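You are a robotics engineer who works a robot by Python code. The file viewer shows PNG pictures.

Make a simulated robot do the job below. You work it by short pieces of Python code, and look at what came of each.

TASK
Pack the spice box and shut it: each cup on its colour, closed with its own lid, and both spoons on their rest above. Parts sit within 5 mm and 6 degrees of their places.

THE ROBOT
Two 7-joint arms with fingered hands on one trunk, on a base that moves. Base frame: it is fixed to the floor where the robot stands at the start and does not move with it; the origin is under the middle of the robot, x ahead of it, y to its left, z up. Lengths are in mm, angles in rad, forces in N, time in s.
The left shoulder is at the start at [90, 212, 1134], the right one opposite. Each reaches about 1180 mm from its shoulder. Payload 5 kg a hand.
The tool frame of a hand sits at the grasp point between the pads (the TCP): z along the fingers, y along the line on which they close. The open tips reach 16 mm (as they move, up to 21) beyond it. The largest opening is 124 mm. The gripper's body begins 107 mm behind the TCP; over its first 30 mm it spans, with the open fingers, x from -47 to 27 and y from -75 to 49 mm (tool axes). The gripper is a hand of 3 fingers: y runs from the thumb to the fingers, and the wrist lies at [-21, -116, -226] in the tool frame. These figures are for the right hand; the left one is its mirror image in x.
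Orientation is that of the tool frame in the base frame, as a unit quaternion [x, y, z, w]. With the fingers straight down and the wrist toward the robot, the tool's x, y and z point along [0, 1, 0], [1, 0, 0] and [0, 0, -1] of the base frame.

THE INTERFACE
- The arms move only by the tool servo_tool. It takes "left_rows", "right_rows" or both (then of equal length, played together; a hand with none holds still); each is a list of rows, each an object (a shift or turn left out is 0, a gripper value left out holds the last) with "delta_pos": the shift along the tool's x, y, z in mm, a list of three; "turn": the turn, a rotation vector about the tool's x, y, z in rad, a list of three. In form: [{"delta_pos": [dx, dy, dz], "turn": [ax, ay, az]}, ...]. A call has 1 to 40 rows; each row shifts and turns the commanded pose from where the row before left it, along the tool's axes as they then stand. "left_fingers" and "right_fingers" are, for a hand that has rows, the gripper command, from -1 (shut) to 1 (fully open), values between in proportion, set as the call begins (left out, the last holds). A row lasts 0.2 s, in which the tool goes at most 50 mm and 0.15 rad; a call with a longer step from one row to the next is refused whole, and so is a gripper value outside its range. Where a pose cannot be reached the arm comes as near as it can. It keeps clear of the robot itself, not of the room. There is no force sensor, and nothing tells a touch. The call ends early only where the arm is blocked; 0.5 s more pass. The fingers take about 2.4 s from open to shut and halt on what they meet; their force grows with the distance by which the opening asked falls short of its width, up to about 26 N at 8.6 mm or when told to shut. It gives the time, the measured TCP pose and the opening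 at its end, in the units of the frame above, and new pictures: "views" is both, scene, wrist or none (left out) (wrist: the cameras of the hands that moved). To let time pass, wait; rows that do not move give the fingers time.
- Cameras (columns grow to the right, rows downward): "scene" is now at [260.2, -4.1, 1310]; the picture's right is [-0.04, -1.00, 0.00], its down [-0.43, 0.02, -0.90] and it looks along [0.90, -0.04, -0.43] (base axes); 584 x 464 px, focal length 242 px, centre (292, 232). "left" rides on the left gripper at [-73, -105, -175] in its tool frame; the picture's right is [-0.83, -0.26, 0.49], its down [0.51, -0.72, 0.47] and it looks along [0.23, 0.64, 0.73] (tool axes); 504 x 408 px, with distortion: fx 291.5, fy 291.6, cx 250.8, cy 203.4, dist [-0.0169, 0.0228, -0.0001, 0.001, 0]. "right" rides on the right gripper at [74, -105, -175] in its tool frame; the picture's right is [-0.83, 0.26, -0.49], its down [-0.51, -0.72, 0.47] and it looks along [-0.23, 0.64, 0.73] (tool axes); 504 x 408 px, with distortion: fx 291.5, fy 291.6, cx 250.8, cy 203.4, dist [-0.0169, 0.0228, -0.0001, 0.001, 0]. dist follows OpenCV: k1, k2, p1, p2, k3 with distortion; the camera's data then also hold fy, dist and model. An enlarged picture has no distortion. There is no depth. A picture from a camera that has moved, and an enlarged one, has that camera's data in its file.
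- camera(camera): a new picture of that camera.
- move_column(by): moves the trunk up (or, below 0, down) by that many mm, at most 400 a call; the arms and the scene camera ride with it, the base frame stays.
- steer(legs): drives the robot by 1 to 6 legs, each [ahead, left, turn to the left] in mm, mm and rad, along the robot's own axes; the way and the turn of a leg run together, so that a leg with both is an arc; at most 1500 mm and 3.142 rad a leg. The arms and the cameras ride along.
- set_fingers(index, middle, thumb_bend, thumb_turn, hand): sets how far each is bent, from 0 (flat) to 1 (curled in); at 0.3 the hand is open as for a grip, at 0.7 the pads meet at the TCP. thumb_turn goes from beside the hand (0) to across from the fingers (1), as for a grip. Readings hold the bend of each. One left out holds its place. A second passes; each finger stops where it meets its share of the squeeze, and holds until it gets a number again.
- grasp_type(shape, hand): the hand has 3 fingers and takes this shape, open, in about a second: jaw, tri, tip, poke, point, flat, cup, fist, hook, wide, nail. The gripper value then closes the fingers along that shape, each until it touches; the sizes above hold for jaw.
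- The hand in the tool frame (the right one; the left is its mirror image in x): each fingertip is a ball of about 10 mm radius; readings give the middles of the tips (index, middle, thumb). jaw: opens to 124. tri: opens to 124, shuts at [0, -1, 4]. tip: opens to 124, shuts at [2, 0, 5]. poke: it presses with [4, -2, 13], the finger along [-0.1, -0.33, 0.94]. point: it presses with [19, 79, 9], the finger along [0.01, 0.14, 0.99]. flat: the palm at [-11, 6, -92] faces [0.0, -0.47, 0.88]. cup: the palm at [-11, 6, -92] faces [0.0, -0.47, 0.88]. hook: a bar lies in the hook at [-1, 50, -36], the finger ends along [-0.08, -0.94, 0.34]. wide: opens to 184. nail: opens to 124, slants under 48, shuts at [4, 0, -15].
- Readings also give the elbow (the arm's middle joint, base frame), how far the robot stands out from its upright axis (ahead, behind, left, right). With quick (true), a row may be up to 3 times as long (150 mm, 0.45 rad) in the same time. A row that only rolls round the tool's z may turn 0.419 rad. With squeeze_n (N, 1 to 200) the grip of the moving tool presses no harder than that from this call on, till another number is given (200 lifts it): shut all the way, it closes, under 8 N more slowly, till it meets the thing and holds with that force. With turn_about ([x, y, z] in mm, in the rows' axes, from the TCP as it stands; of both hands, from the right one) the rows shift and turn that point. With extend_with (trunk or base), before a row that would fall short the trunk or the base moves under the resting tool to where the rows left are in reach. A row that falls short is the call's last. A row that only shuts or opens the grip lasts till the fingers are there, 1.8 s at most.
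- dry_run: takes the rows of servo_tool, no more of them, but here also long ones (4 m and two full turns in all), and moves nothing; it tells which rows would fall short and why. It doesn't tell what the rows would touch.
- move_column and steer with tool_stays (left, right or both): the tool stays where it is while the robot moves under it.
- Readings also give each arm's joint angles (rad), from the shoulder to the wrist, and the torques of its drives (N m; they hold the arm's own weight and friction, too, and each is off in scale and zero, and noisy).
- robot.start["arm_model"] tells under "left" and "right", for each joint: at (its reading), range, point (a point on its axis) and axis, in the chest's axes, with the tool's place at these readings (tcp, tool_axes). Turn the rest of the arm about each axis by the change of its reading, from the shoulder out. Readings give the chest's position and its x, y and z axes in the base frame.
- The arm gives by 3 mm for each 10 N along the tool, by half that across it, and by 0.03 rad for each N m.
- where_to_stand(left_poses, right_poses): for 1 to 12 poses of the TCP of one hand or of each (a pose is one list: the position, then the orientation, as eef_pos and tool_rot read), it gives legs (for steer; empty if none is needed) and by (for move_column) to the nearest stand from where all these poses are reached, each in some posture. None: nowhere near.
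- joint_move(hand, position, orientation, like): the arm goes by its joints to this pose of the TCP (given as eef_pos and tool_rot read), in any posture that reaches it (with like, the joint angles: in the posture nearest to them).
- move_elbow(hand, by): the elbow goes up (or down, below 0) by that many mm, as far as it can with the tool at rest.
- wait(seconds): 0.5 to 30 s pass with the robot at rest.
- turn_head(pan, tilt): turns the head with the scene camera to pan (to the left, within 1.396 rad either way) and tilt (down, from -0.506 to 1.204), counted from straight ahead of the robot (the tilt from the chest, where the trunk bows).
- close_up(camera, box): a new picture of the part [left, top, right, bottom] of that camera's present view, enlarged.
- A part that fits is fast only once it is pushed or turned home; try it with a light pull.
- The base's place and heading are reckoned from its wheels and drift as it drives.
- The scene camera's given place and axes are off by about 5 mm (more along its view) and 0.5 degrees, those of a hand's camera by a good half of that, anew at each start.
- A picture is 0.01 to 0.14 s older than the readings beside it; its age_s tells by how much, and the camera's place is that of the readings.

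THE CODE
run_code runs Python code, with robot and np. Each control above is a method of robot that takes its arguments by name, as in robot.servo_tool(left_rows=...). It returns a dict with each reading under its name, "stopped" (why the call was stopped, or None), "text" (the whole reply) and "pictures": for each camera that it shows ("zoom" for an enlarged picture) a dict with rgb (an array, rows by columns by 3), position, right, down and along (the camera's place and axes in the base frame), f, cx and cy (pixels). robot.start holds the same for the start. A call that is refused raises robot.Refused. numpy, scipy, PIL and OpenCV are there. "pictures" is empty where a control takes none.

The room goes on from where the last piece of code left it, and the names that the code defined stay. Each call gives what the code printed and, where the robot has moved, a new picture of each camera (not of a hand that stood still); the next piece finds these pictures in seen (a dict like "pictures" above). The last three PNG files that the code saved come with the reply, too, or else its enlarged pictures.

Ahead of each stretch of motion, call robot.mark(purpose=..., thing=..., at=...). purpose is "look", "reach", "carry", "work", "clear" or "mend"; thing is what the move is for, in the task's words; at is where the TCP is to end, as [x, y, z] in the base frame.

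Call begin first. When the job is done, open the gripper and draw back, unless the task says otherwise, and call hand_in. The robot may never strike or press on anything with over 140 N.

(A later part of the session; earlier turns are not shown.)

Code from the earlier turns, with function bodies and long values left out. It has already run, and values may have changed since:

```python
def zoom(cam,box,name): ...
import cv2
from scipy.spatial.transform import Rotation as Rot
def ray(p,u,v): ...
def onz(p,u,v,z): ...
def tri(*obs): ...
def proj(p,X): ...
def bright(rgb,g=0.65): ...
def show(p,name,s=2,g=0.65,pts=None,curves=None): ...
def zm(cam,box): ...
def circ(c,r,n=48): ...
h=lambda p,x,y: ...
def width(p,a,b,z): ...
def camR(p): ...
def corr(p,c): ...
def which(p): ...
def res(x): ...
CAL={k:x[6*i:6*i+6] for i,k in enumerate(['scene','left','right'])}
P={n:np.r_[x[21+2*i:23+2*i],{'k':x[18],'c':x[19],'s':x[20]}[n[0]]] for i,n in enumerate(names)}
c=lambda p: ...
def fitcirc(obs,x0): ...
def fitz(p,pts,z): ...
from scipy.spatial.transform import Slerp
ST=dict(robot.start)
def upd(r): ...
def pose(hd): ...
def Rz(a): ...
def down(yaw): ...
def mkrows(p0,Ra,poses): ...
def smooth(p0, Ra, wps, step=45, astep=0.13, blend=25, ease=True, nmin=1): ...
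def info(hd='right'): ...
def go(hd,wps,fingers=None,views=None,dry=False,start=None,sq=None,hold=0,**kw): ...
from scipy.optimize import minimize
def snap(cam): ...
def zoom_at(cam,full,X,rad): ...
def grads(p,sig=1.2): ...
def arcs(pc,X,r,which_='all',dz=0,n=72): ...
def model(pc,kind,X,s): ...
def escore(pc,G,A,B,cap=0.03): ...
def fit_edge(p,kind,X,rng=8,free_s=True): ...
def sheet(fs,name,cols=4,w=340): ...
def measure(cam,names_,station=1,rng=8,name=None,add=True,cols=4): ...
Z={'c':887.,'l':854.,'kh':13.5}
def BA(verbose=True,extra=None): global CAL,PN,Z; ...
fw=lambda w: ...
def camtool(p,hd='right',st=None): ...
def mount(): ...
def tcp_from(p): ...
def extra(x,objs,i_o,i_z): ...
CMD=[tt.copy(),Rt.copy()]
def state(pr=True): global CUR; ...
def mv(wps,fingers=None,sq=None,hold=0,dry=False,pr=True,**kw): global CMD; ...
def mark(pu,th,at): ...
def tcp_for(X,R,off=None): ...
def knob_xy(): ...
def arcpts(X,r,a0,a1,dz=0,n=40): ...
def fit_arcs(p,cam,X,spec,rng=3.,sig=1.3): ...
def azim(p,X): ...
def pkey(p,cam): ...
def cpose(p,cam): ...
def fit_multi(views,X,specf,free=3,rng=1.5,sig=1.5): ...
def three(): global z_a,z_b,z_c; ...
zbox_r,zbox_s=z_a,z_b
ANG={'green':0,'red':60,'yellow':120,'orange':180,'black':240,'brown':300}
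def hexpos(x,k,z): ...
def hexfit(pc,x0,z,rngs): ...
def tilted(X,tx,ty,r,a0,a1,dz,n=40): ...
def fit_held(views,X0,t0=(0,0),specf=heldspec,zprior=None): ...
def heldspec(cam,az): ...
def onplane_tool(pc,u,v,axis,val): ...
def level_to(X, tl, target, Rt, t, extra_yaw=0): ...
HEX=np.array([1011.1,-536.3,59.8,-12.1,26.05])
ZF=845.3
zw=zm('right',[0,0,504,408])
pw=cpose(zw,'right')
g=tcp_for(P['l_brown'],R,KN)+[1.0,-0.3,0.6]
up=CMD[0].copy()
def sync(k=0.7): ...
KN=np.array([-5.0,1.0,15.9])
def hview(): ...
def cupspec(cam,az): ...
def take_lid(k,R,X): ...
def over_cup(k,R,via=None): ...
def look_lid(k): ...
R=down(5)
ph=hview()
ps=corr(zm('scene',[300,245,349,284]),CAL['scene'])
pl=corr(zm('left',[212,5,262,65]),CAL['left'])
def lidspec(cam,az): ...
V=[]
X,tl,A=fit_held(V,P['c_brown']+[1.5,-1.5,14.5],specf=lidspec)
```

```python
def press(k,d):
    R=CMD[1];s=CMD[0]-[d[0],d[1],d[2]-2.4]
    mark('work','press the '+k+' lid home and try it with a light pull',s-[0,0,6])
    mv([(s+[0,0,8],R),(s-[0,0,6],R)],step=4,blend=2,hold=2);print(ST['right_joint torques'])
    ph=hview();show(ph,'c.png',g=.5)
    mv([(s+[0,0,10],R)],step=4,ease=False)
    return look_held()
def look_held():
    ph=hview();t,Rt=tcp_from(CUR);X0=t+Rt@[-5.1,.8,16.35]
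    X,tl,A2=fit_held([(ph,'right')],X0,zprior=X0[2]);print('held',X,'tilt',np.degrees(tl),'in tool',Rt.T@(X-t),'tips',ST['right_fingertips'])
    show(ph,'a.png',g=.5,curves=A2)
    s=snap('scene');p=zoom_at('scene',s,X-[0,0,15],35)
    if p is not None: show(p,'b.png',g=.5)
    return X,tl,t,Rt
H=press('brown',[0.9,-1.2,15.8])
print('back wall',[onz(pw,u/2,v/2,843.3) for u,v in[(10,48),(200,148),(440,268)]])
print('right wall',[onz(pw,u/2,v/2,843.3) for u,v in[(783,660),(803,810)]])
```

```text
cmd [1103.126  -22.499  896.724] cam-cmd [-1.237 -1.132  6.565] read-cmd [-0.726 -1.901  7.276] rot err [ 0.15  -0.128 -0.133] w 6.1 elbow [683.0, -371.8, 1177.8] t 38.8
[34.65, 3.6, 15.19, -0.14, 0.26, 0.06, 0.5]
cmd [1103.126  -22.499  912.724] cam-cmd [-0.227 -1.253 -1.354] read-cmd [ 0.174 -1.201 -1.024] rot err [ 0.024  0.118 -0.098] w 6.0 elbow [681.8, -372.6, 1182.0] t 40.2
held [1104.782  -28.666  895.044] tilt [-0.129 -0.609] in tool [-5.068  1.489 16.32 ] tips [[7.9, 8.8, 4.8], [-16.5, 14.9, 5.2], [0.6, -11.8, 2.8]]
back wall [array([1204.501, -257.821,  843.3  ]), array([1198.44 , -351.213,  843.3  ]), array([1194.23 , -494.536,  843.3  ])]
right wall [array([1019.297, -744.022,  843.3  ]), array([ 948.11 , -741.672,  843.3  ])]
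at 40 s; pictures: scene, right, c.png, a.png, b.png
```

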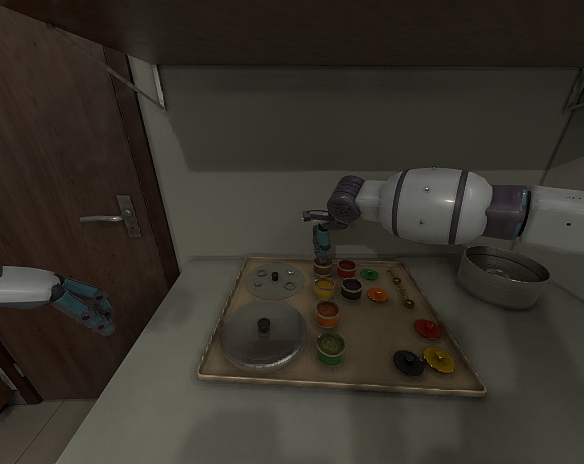

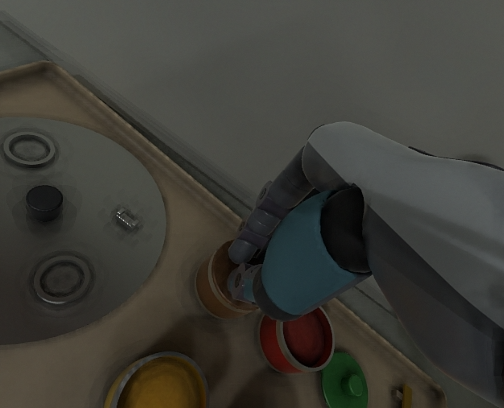

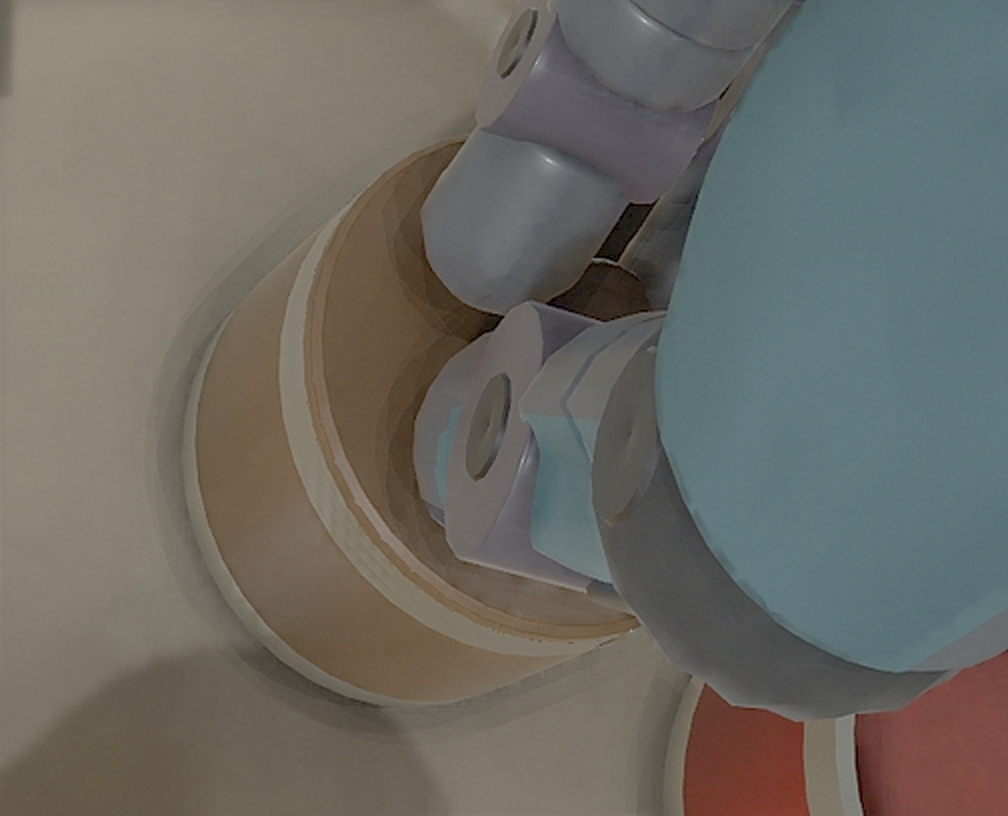

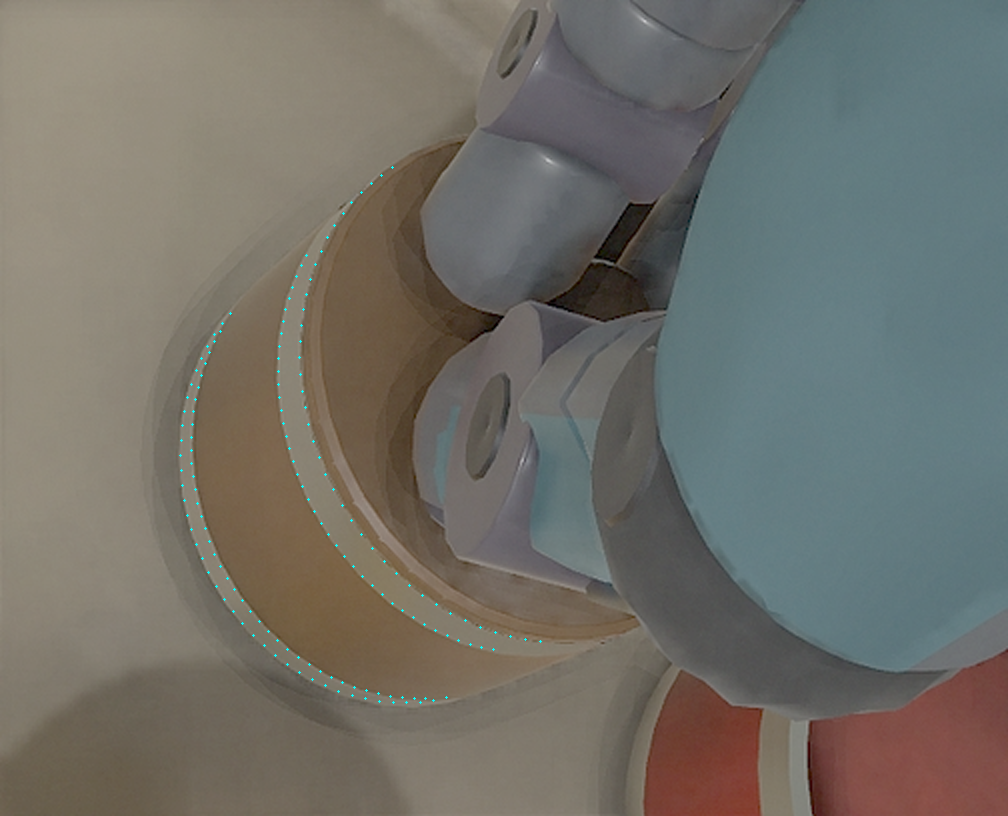

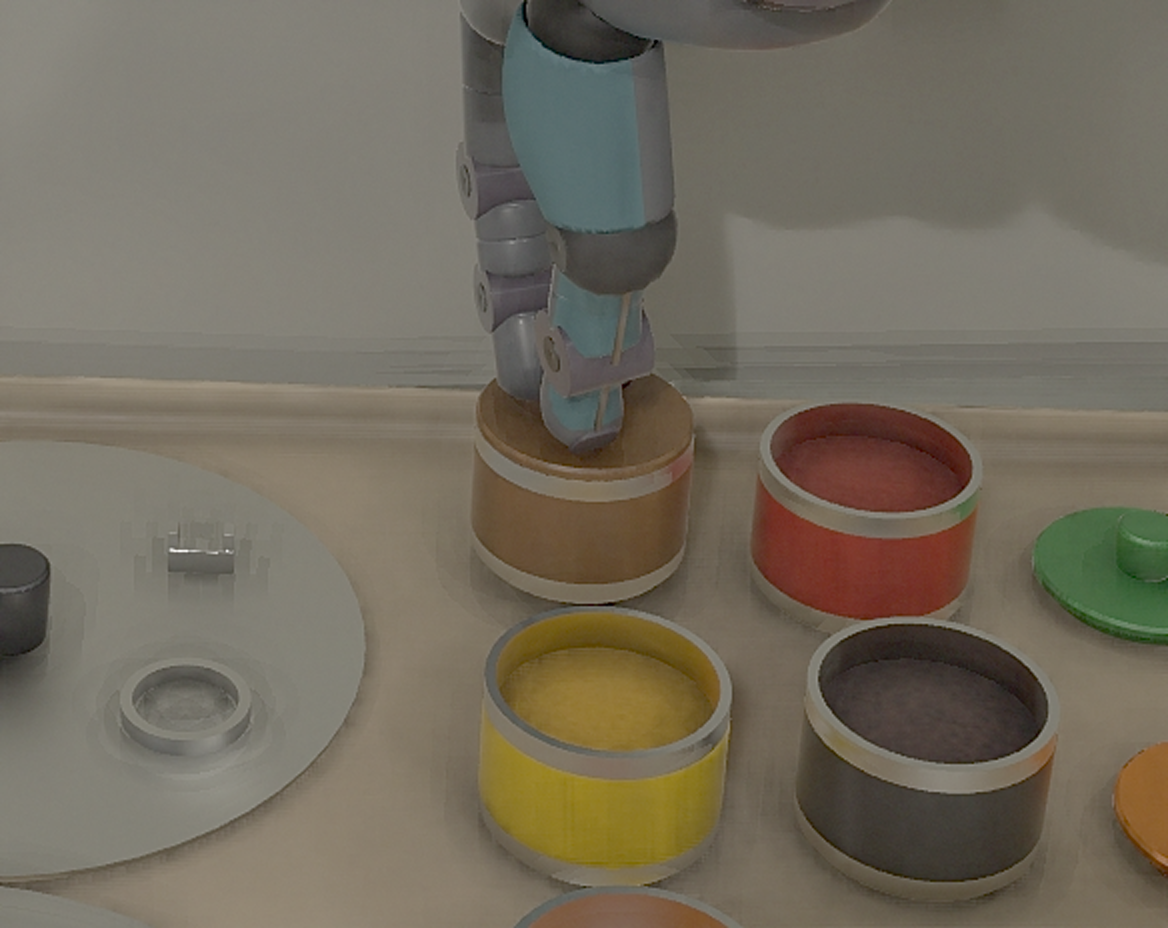

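```python
def spot(k): return hexpos(HEX,k,ZF)
def carry(k,H,yaw,zh=915,inward=0.7):
    X,tl,t,Rt=H;off=Rt.T@(X-t)
    y0=np.degrees(np.arctan2(CMD[1][1,1],CMD[1][0,1]))
    Rn=Rz(yaw-y0)@Rot.from_rotvec([tl[0],tl[1],0]).inv().as_matrix()@CMD[1]
    s=spot(k);d=s-spot('white');s=s-inward*d/np.linalg.norm(d)
    g=s+[0,0,zh-ZF+40.7]-Rn@off
    a=CMD[0].copy();a[2]=975;b=g.copy();b[2]=1008
    mid=(a+b)/2;mid[2]=1008;mid[1]=max(mid[1],-340)
    Rm=Slerp([0,1],Rot.from_matrix([CMD[1],Rn]))(0.55).as_matrix()
    mark('carry',k+' cup',g-[0,0,zh-ZF])
    wp=[(a,CMD[1]),(mid,Rm),(b,Rn),(g,Rn)]
    mv(wp,step=34,blend=22);print(ST['stands out'])
sync()
carry('brown',H,14)
H=look_held()
z_a=zm('right',[0,100,400,408]);show(z_a,'c.png',g=.5)
```

```text
cmd [1026.788 -587.992  972.054] cam-cmd [-0.635 -0.602 -0.354] read-cmd [ 0.812 -0.408  0.046] rot err [ 0.092 -0.275 -0.231] w 5.2 elbow [491.0, -533.3, 1159.7] t 45.0
[898.0, 289.0, 774.0, 823.0]
held [1028.662 -592.828  955.366] tilt [ 0.51  -0.349] in tool [-4.772  1.533 16.306] tips [[9.7, 9.7, 4.5], [-15.6, 15.5, 5.6], [0.6, -11.8, 2.8]]
at 45 s; pictures: scene, right, a.png, b.png, c.png
```

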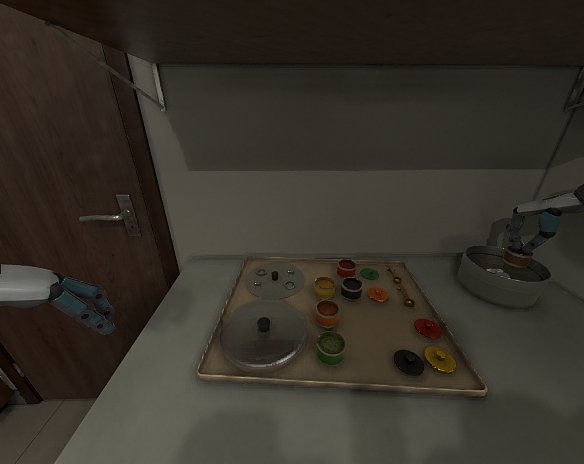

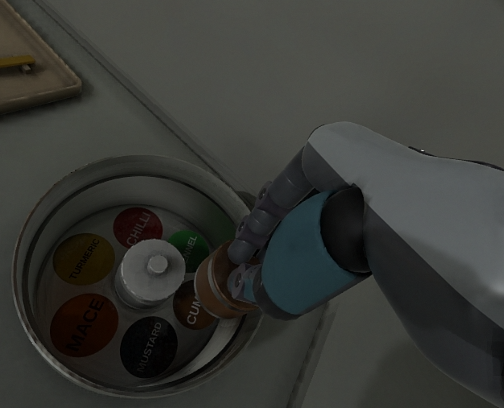

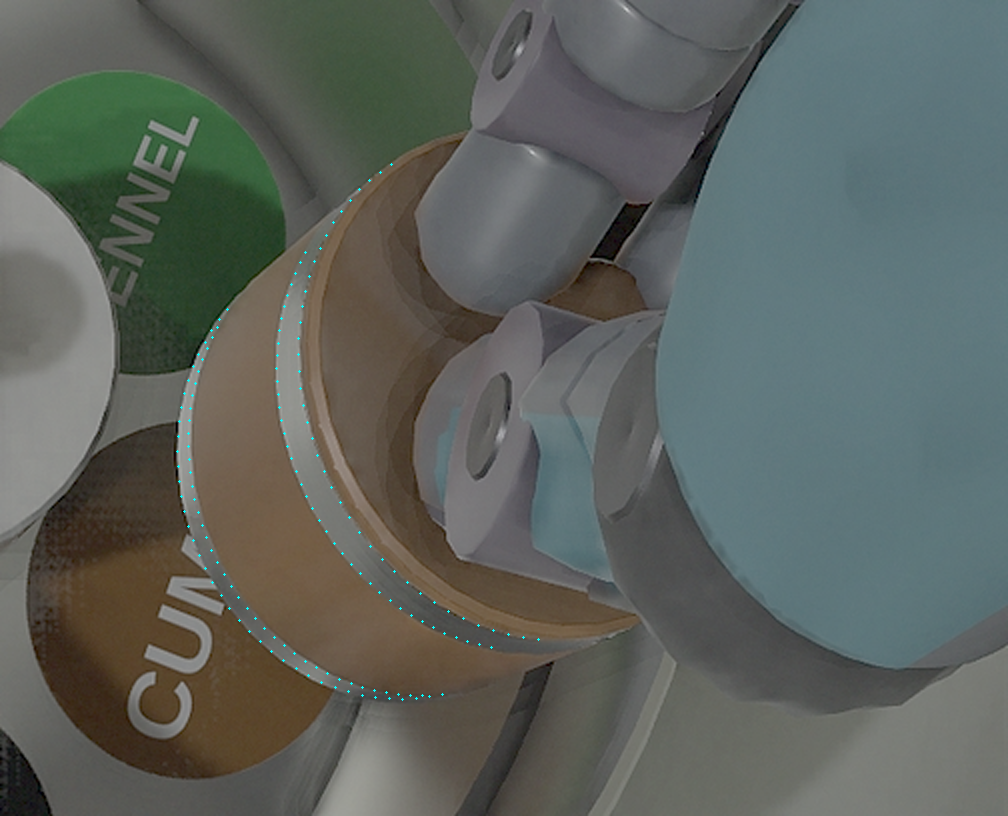

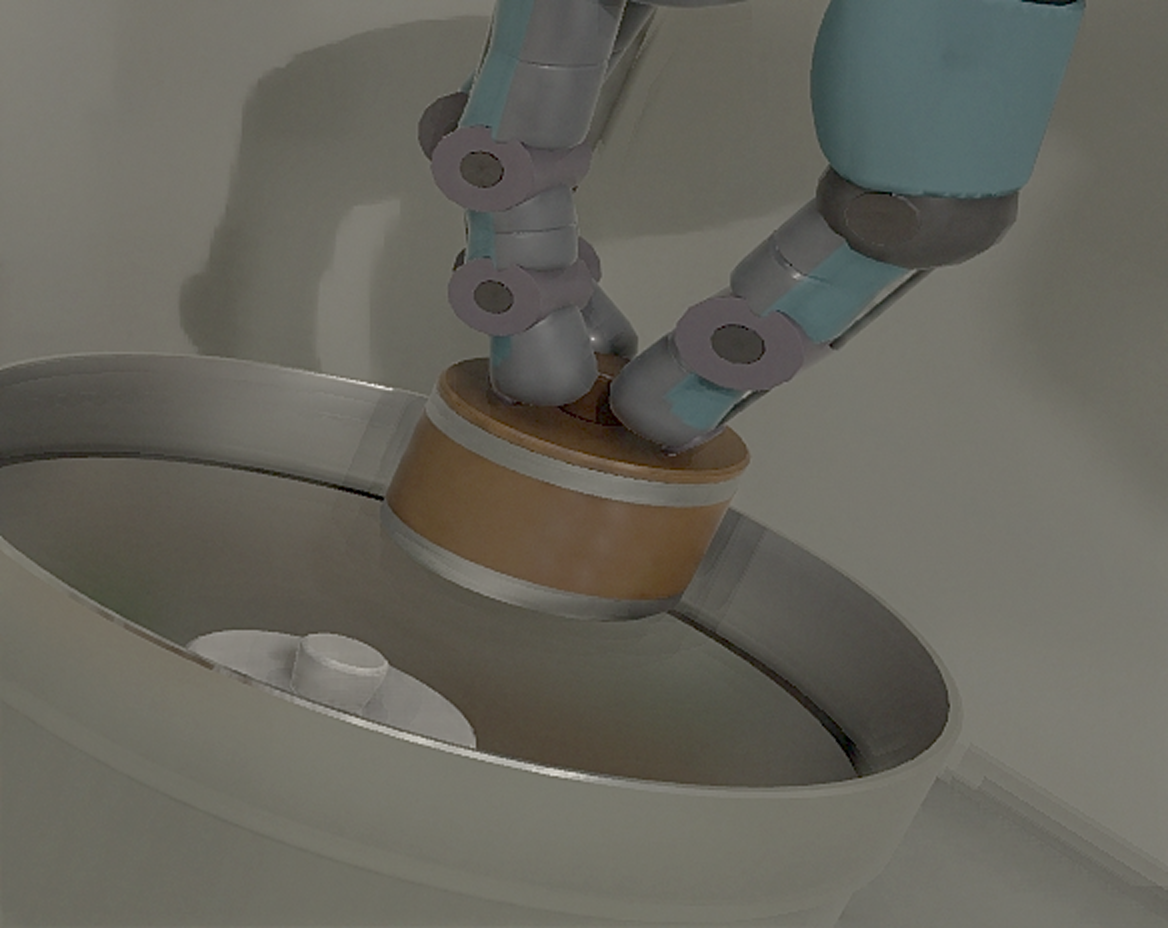

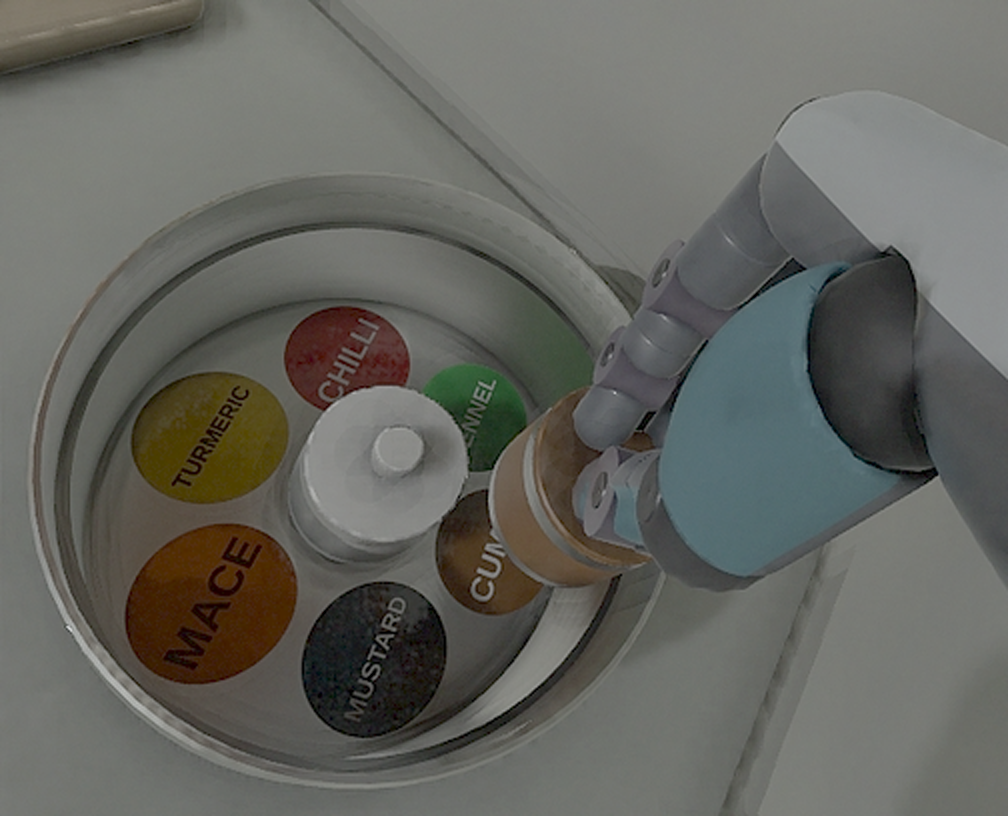

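```python
PLACED={'white':spot('white').copy()}
HANDPOLY=np.array([[504,160],[420,143],[350,118],[315,120],[300,145],[262,182],[240,222],[228,240],[205,252],[192,278],[197,305],[220,322],[255,318],[285,325],[325,305],[372,282],[405,335],[460,385],[504,408]],np.float32)
def visible(pc,A,full,wall=True,margin=1.5):
    o=pc['position'];ok=np.ones(len(A),bool);cb=spot('white')
    def atz(z): return A+(o-A)*((z-A[:,2])/(o[2]-A[:,2]))[:,None]
    if wall:
        for z,rr in((903,90.5),(930,93.5)):
            ok&=(A[:,2]>z-3)|(np.linalg.norm(atz(z)[:,:2]-cb[:2],axis=1)<rr-margin)
    for k,s in PLACED.items():
        for z,rr in [(z,28.6) for z in np.arange(ZF,ZF+41,5)]+[(ZF+48,8.5),(ZF+54,8.5)]:
            ok&=(A[:,2]>z-0.5)|(np.linalg.norm(atz(z)[:,:2]-s[:2],axis=1)>rr+margin)
    q=proj(full,A)
    ok&=np.array([cv2.pointPolygonTest(HANDPOLY,(float(a),float(b)),True)<-2 for a,b in q])
    q=proj(pc,A);Hh,W=pc['rgb'].shape[:2]
    ok&=(q[:,0]>3)&(q[:,0]<W-4)&(q[:,1]>3)&(q[:,1]<Hh-4)
    return ok
RINGS=[]
def box_view():
    full=corr(snap('right'),CAL['right']);q=proj(full,np.vstack([circ(spot('white')+[0,0,85],100),circ(spot('white'),95)]))
    b=[max(0,q[:,0].min()),max(0,q[:,1].min()),min(504,q[:,0].max()),min(408,q[:,1].max())]
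    return corr(zm('right',b),CAL['right']),full
def fit_box(pc,full,free=3):
    L=[arcpts(spot(k),HEX[4],0,355,0,60) for k in ANG if k not in PLACED]+[arcpts(np.r_[HEX[:2],z],r,0,358,0,150) for r,z in RINGS]
    A=np.vstack([a for a,b in L]);B=np.vstack([b for a,b in L]);ok=visible(pc,A,full);A=A[ok];B=B[ok]
    x=np.zeros(free);pad=lambda x:np.r_[x,np.zeros(3-free)]
    for sig in(3.5,1.1):
        G=grads(pc,sig);x=minimize(lambda x:-escore(pc,G,A+pad(x),B+pad(x)),x,method='Nelder-Mead',options=dict(initial_simplex=np.vstack([x,x+.7*np.eye(free)]),xatol=.01,fatol=1e-7)).x
    return pad(x),A+pad(x)
pb,full=box_view();d,A=fit_box(pb,full);print('box shift',d,len(A))
# calibrate ledge / rim circles
G=grads(pb,1.0);best=[]
zs_=np.arange(895,936,.5);rs_=np.arange(88,98.1,.2);SC=np.zeros((len(zs_),len(rs_)))
for i,z in enumerate(zs_):
    for j,rr in enumerate(rs_):
        a,b=arcpts(np.r_[HEX[:2],z]+d,rr,20,280,0,120);SC[i,j]=escore(pb,G,a,b)
from scipy.ndimage import maximum_filter
pk=np.argwhere((SC==maximum_filter(SC,7))&(SC>.17))
for i,j in sorted(pk,key=lambda a:-SC[a[0],a[1]])[:8]: print('z',zs_[i],'r %.1f'%rs_[j],'%.3f'%SC[i,j])
Xw,Aw=fit_multi([(pb,'right')],spot('white')+d+[0,0,40.7],lambda c,az:[(28.4,az+100,az+260,-.5),(8,0,350,13.5)],free=2,rng=2);print('white lid',Xw-d-spot('white'))
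show(pb,'a.png',g=.5,curves=[A]+Aw)
```

```text
box shift [-1.217  0.273  0.036] 283
z 902.5 r 90.4 0.288
z 903.5 r 93.4 0.243
z 930.5 r 95.6 0.229
z 896.5 r 94.6 0.224
z 933.5 r 93.8 0.213
z 895.0 r 95.6 0.211
z 899.0 r 92.2 0.209
z 909.0 r 89.6 0.185
white lid [ 2.122  0.521 40.7  ]
at 45 s; pictures: a.png
```

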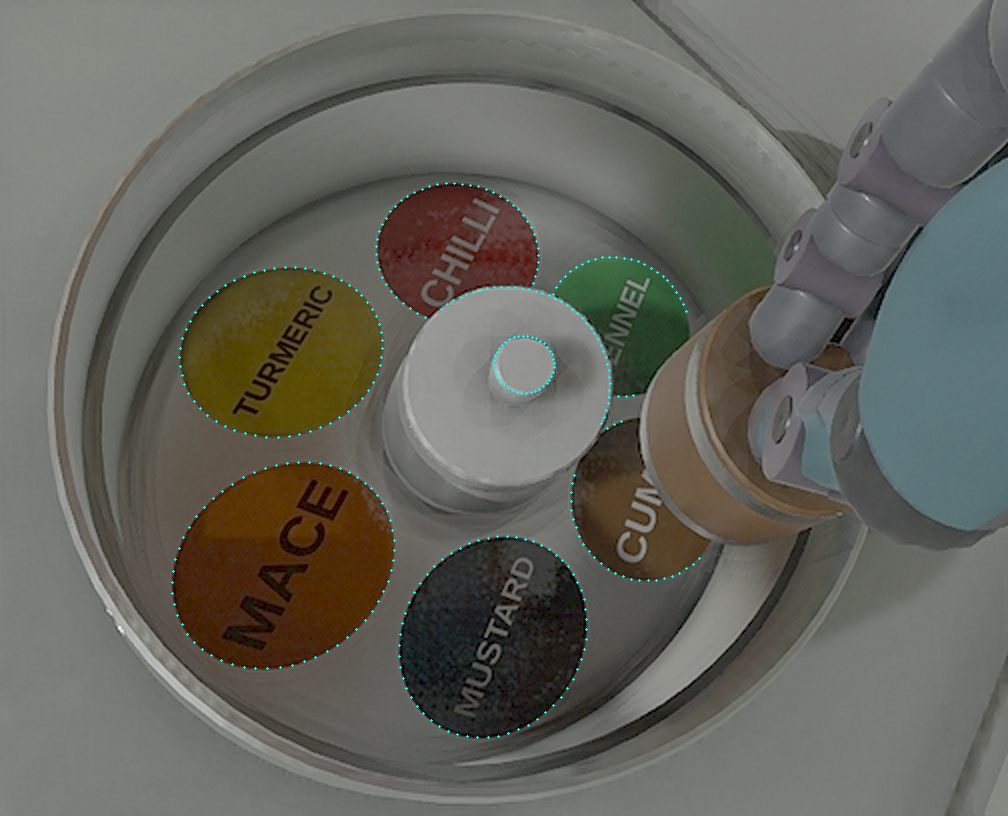

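```python
RINGS=[(90.4,902.5),(93.4,903.3)]
def lower(k,H,d,bias=(0,0),inward=0.3):
    X,tl,t,Rt=H
    s=spot(k);u=s-spot('white');s=s-inward*u/np.linalg.norm(u)+d+[bias[0],bias[1],40.7-0.4]
    g,Rn=level_to(X,tl*0.8,s,Rt,t)
    mark('carry',k+' cup',g)
    h=CMD[0][2]-g[2]
    mv([(g+[0,0,h-9],Rn),(g+[0,0,12],Rn),(g,Rn)],step=9,blend=4,hold=1)
    H=look_held();pb,full=box_view();d,A=fit_box(pb,full)
    X,tl=H[:2];bot=X+Rot.from_rotvec([*tl,0]).apply([0,0,-40.7])
    print('box shift',d,len(A),'cup bottom - spot',bot-d-spot(k),'top',X-d-spot(k));show(pb,'c.png',g=.5,curves=[A])
    return bot-d
b=lower('brown',H,d)
```

```text
cmd [1026.377 -587.695  902.305] cam-cmd [ 0.881 -1.408  0.407] read-cmd [ 0.523 -1.105  1.695] rot err [-0.119 -0.386 -0.054] w 5.2 elbow [490.0, -535.9, 1155.8] t 47.4
held [1029.895 -593.78   886.446] tilt [-1.536 -1.022] in tool [-5.079  1.625 16.277] tips [[9.7, 9.7, 4.5], [-16.6, 13.6, 3.7], [0.6, -11.8, 2.8]]
box shift [ 1.846 -2.506 -1.22 ] 430 cup bottom - spot [-0.705  0.84   1.687] top [-1.431  1.931 42.366]
at 47 s; pictures: scene, right, a.png, b.png, c.png
```

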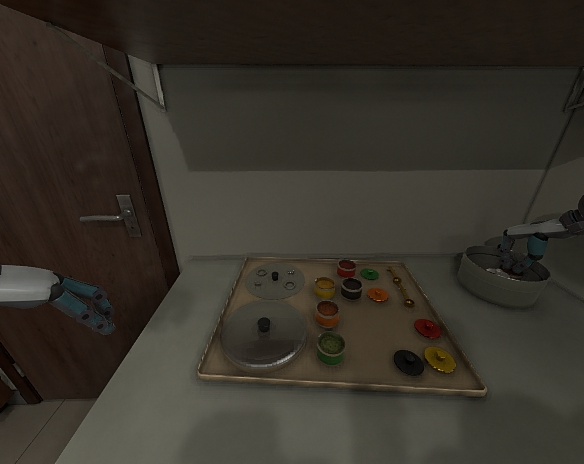

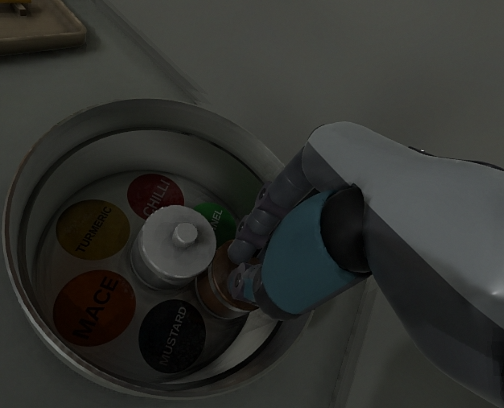

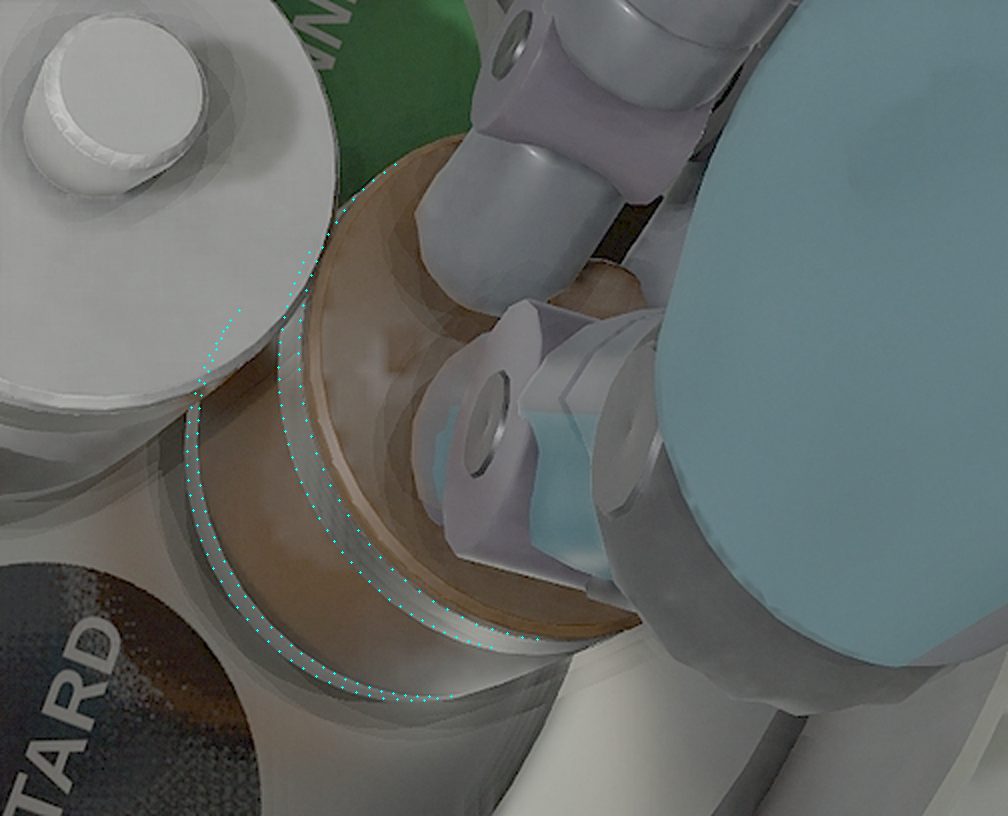

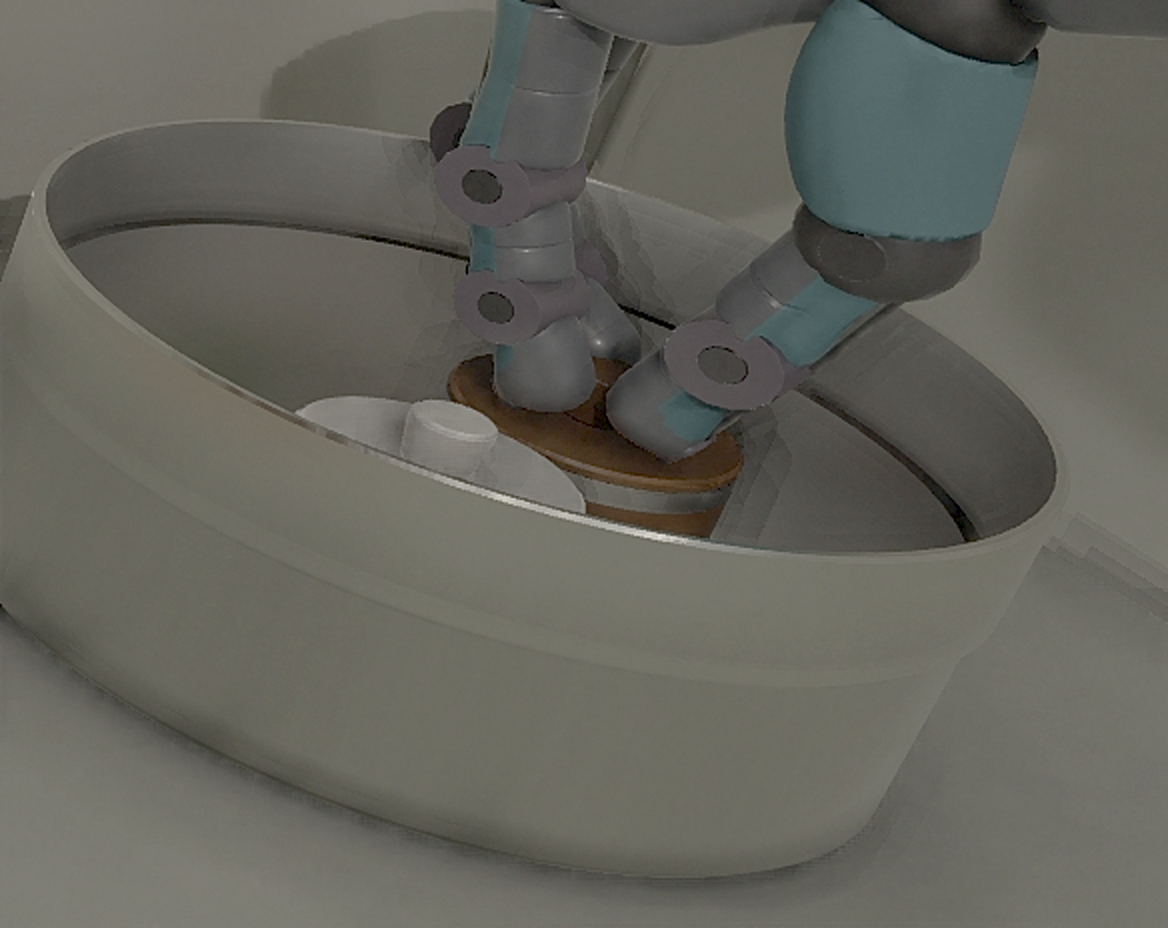

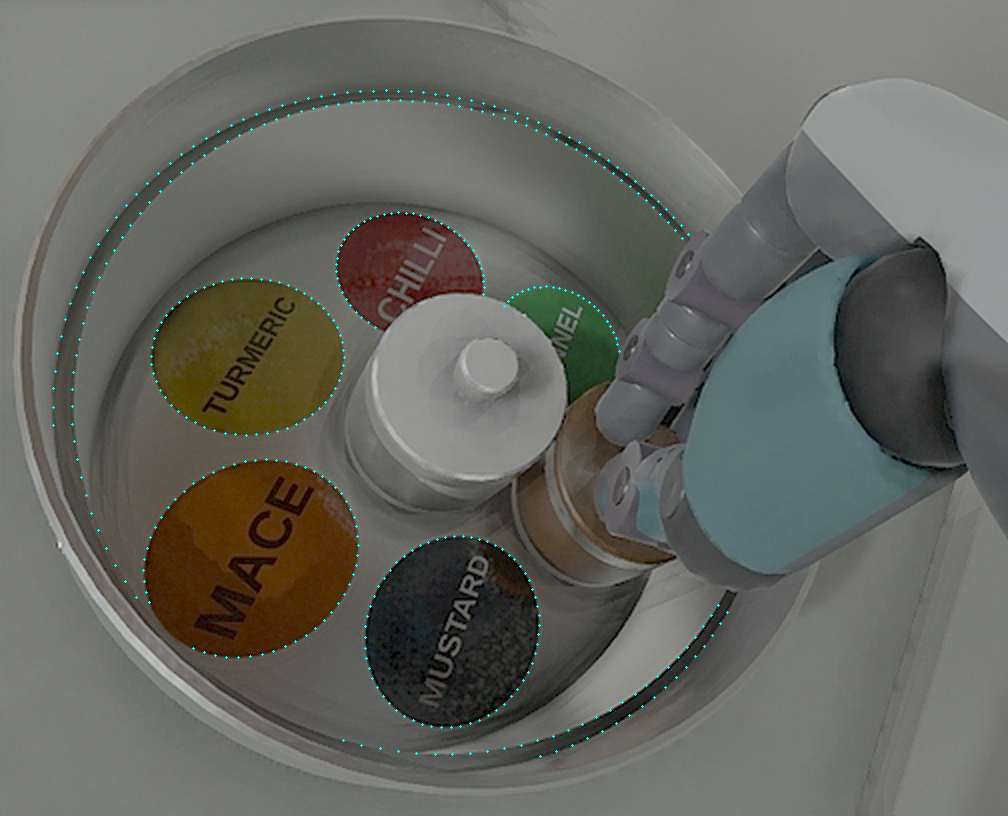

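```python
def scene_box(p=None):
    if p is None: p=zm('scene',[445,195,565,315])
    ps=corr(p,CAL['scene']);c0=np.r_[HEX[:2],930.5]
    X,A=fit_multi([(ps,'scene')],c0,lambda c,az:[(93.6,az-85,az+60,0),(95.6,az-120,az-60,0),(95.6,az+70,az+110,0),(92.6,az-70,az+70,-86.5)],free=2,rng=6,sig=1.3)
    return X,A,ps
X1,A,ps=scene_box(zbox_s);print('before',X1,zbox_s['position']);show(ps,'a.png',g=.5,curves=A)
X2,A,ps=scene_box();print('now',X2,ps['position']);show(ps,'b.png',g=.5,curves=A)
m=measure('scene',['c_green','c_orange','l_red','l_yellow'],add=False,rng=3)
zz=zm('scene',[492,222,545,275]);show(zz,'c.png',g=.5)
```

```text
before [1011.205 -535.761  930.5  ] [ 458.9  105.3 1311.7]
now [1013.551 -535.017  930.5  ] [ 455.871  105.808 1309.719]
scene c_green [807.505   6.235 885.124] d [ 0.176 -0.033] s 1.006 sc 0.204
scene c_orange [906.873  -5.345 885.124] d [0.288 0.068] s 1.005 sc 0.273
scene l_red [ 862.013 -241.038  851.502] d [ 0.35  -0.146] s 0.998 sc 0.249
scene l_yellow [ 781.315 -219.964  851.502] d [ 0.54  -0.341] s 1.001 sc 0.251
at 47 s; pictures: a.png, b.png, c.png
```

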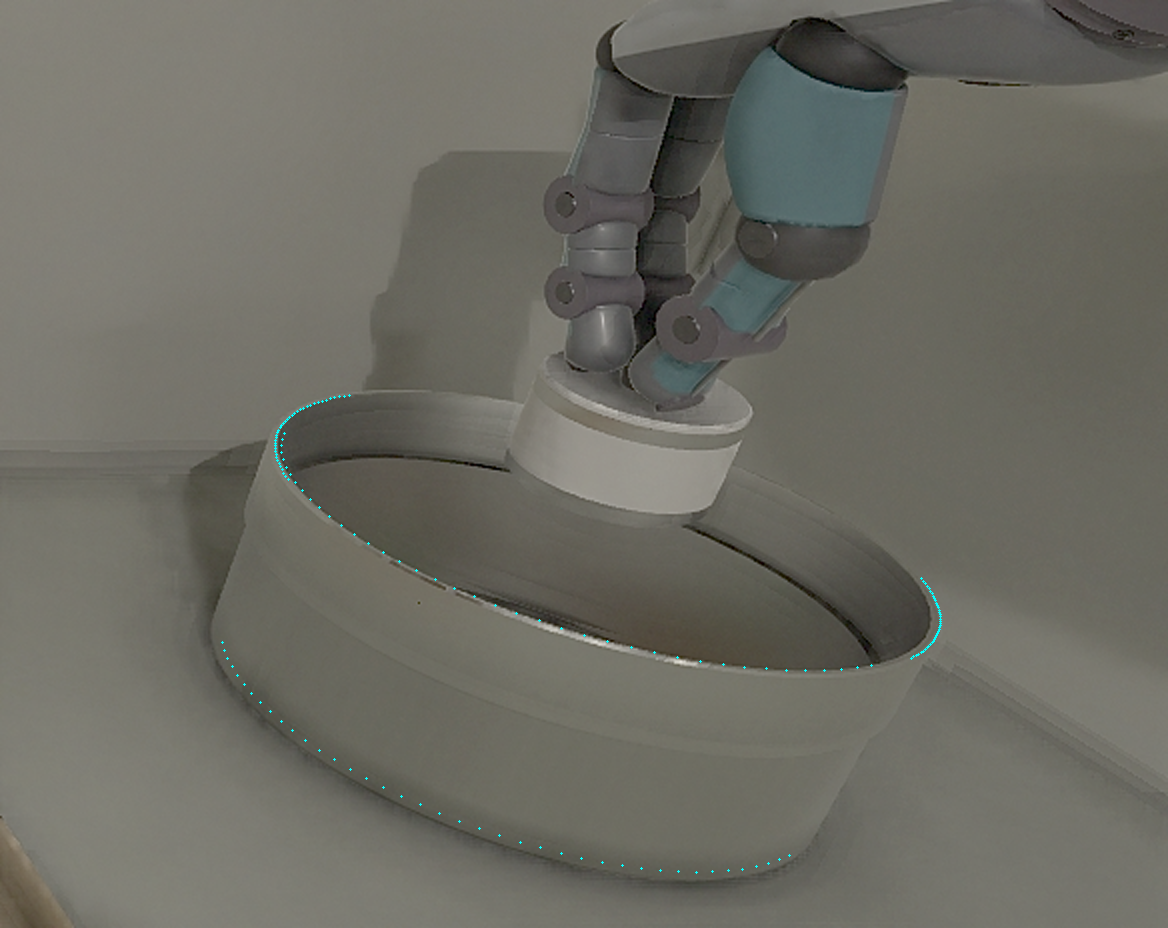

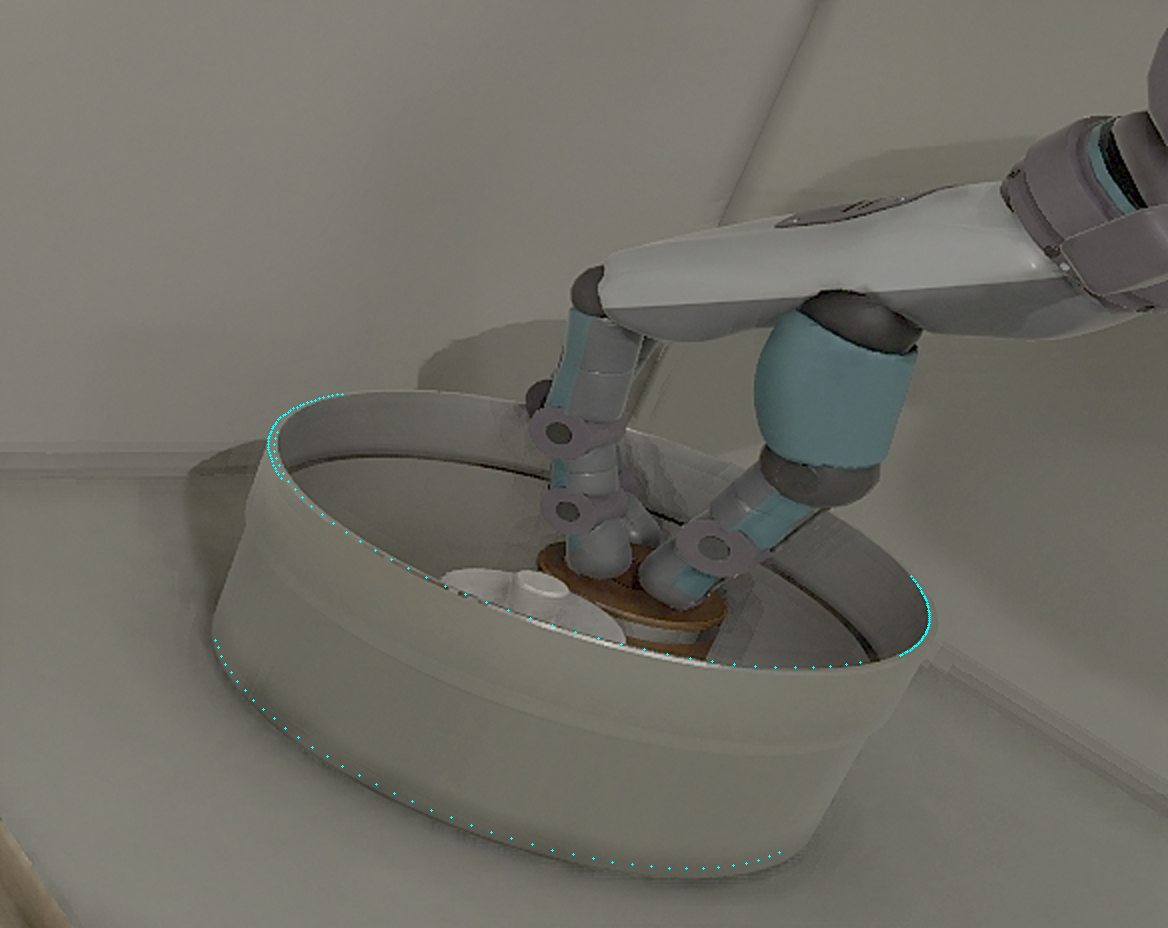

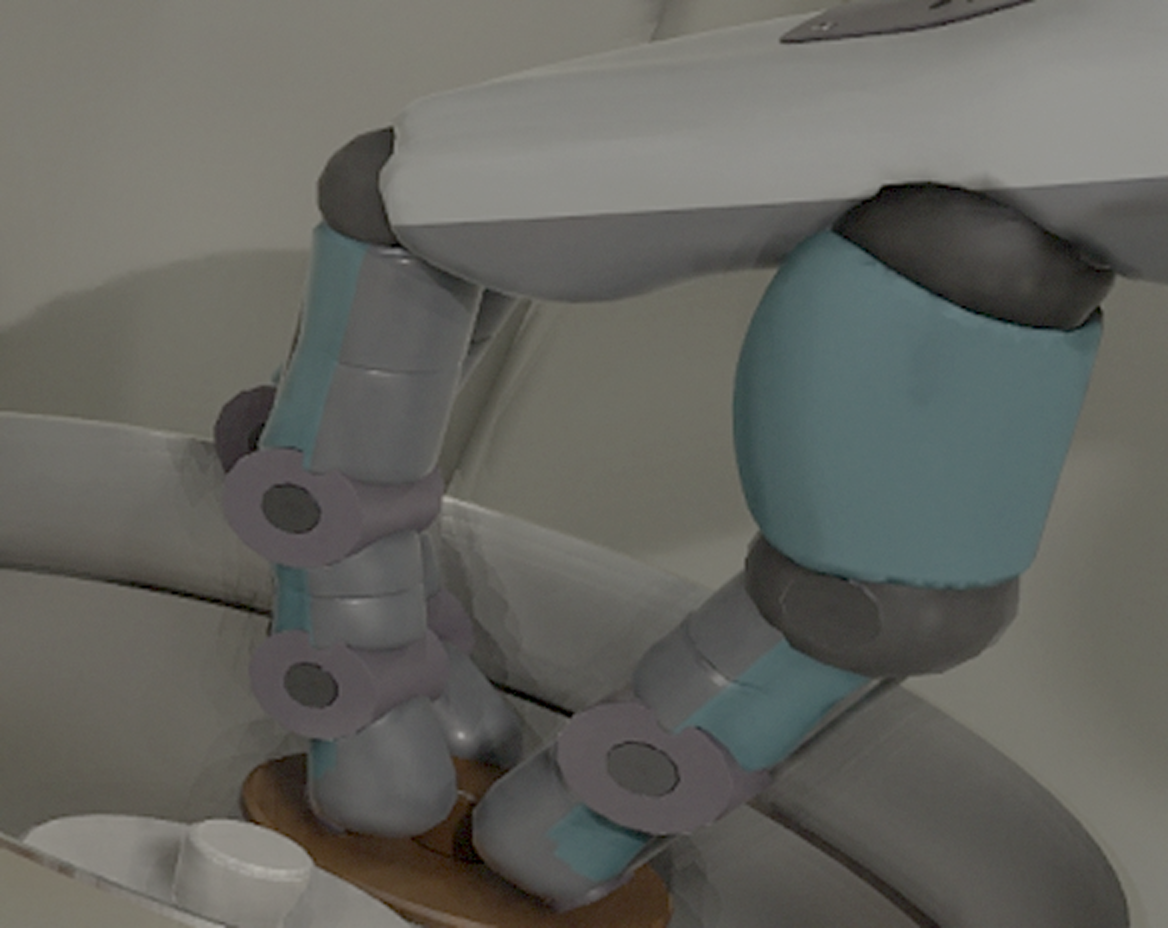

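```python
t,Rt=tcp_from(CUR);pz=corr(zz,CAL['scene'])
print('bend',ST['right_bend'])
for nm,uv,x in [('idx tip',(383,780),8.5),('idx hub1',(310,684),20),('idx hub1 back',(249,684),20),('idx hub2',(290,508),20.5),('idx hub2 back',(223,500),20.5),('idx hub2 bottom',(295,567),20.5),
                ('mid hub2',(275,440),-3.5),('mid hub2 back',(215,435),-3.5),('mid hub1 front',(472,630),-28),('th hub1',(642,768),13),('th hub1 back',(728,780),13),('th link back',(850,700),0),('th hub2',(828,610),17)]:
    print(nm,onplane_tool(pz,uv[0]/2,uv[1]/2,0,x))
```

```text
bend [0.7, 0.67, 0.68, 1.0]
idx tip [ 8.5   10.272  6.212]
idx hub1 [20.    19.761 -9.894]
idx hub1 back [20.    28.238 -4.91 ]
idx hub2 [ 20.5    32.191 -38.157]
idx hub2 back [ 20.5    42.13  -34.444]
idx hub2 bottom [ 20.5    28.177 -28.643]
mid hub2 [ -3.5    51.189 -37.527]
mid hub2 back [ -3.5    60.307 -33.855]
mid hub1 front [-28.     25.153  -8.456]
th hub1 [ 13.    -24.155 -18.299]
th hub1 back [ 13.    -34.989 -22.676]
th link back [  0.    -38.925 -37.487]
th hub2 [ 17.    -39.118 -57.424]
at 47 s; pictures: none, as the robot has not moved
```

```python
mark('clear','brown cup',CMD[0]+[0,0,70])
r=upd(robot.set_fingers(hand='right',index=0.655,middle=0.668,thumb_bend=0.635));state();print(ST['right_fingertips'],ST['right_bend'])
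ph=hview();show(ph,'a.png',g=.5)
H=look_held()
```

```text
cmd [1026.377 -587.695  902.305] cam-cmd [ 0.96  -0.113  1.141] read-cmd [ 0.723 -1.205  1.195] rot err [-0.154 -0.289 -0.085] w 23.4 elbow [489.5, -539.2, 1154.5] t 48.6
[[8.7, 17.0, 4.0], [-16.9, 14.1, 4.5], [-0.2, -19.8, 2.8]] [0.66, 0.67, 0.63, 1.0]
held [1026.715 -594.302  887.174] tilt [-0.661 -0.745] in tool [-6.055 -1.943 16.337] tips [[8.7, 17.0, 4.0], [-16.9, 14.1, 4.5], [-0.2, -19.8, 2.8]]
at 49 s; pictures: scene, right, a.png, b.png
```

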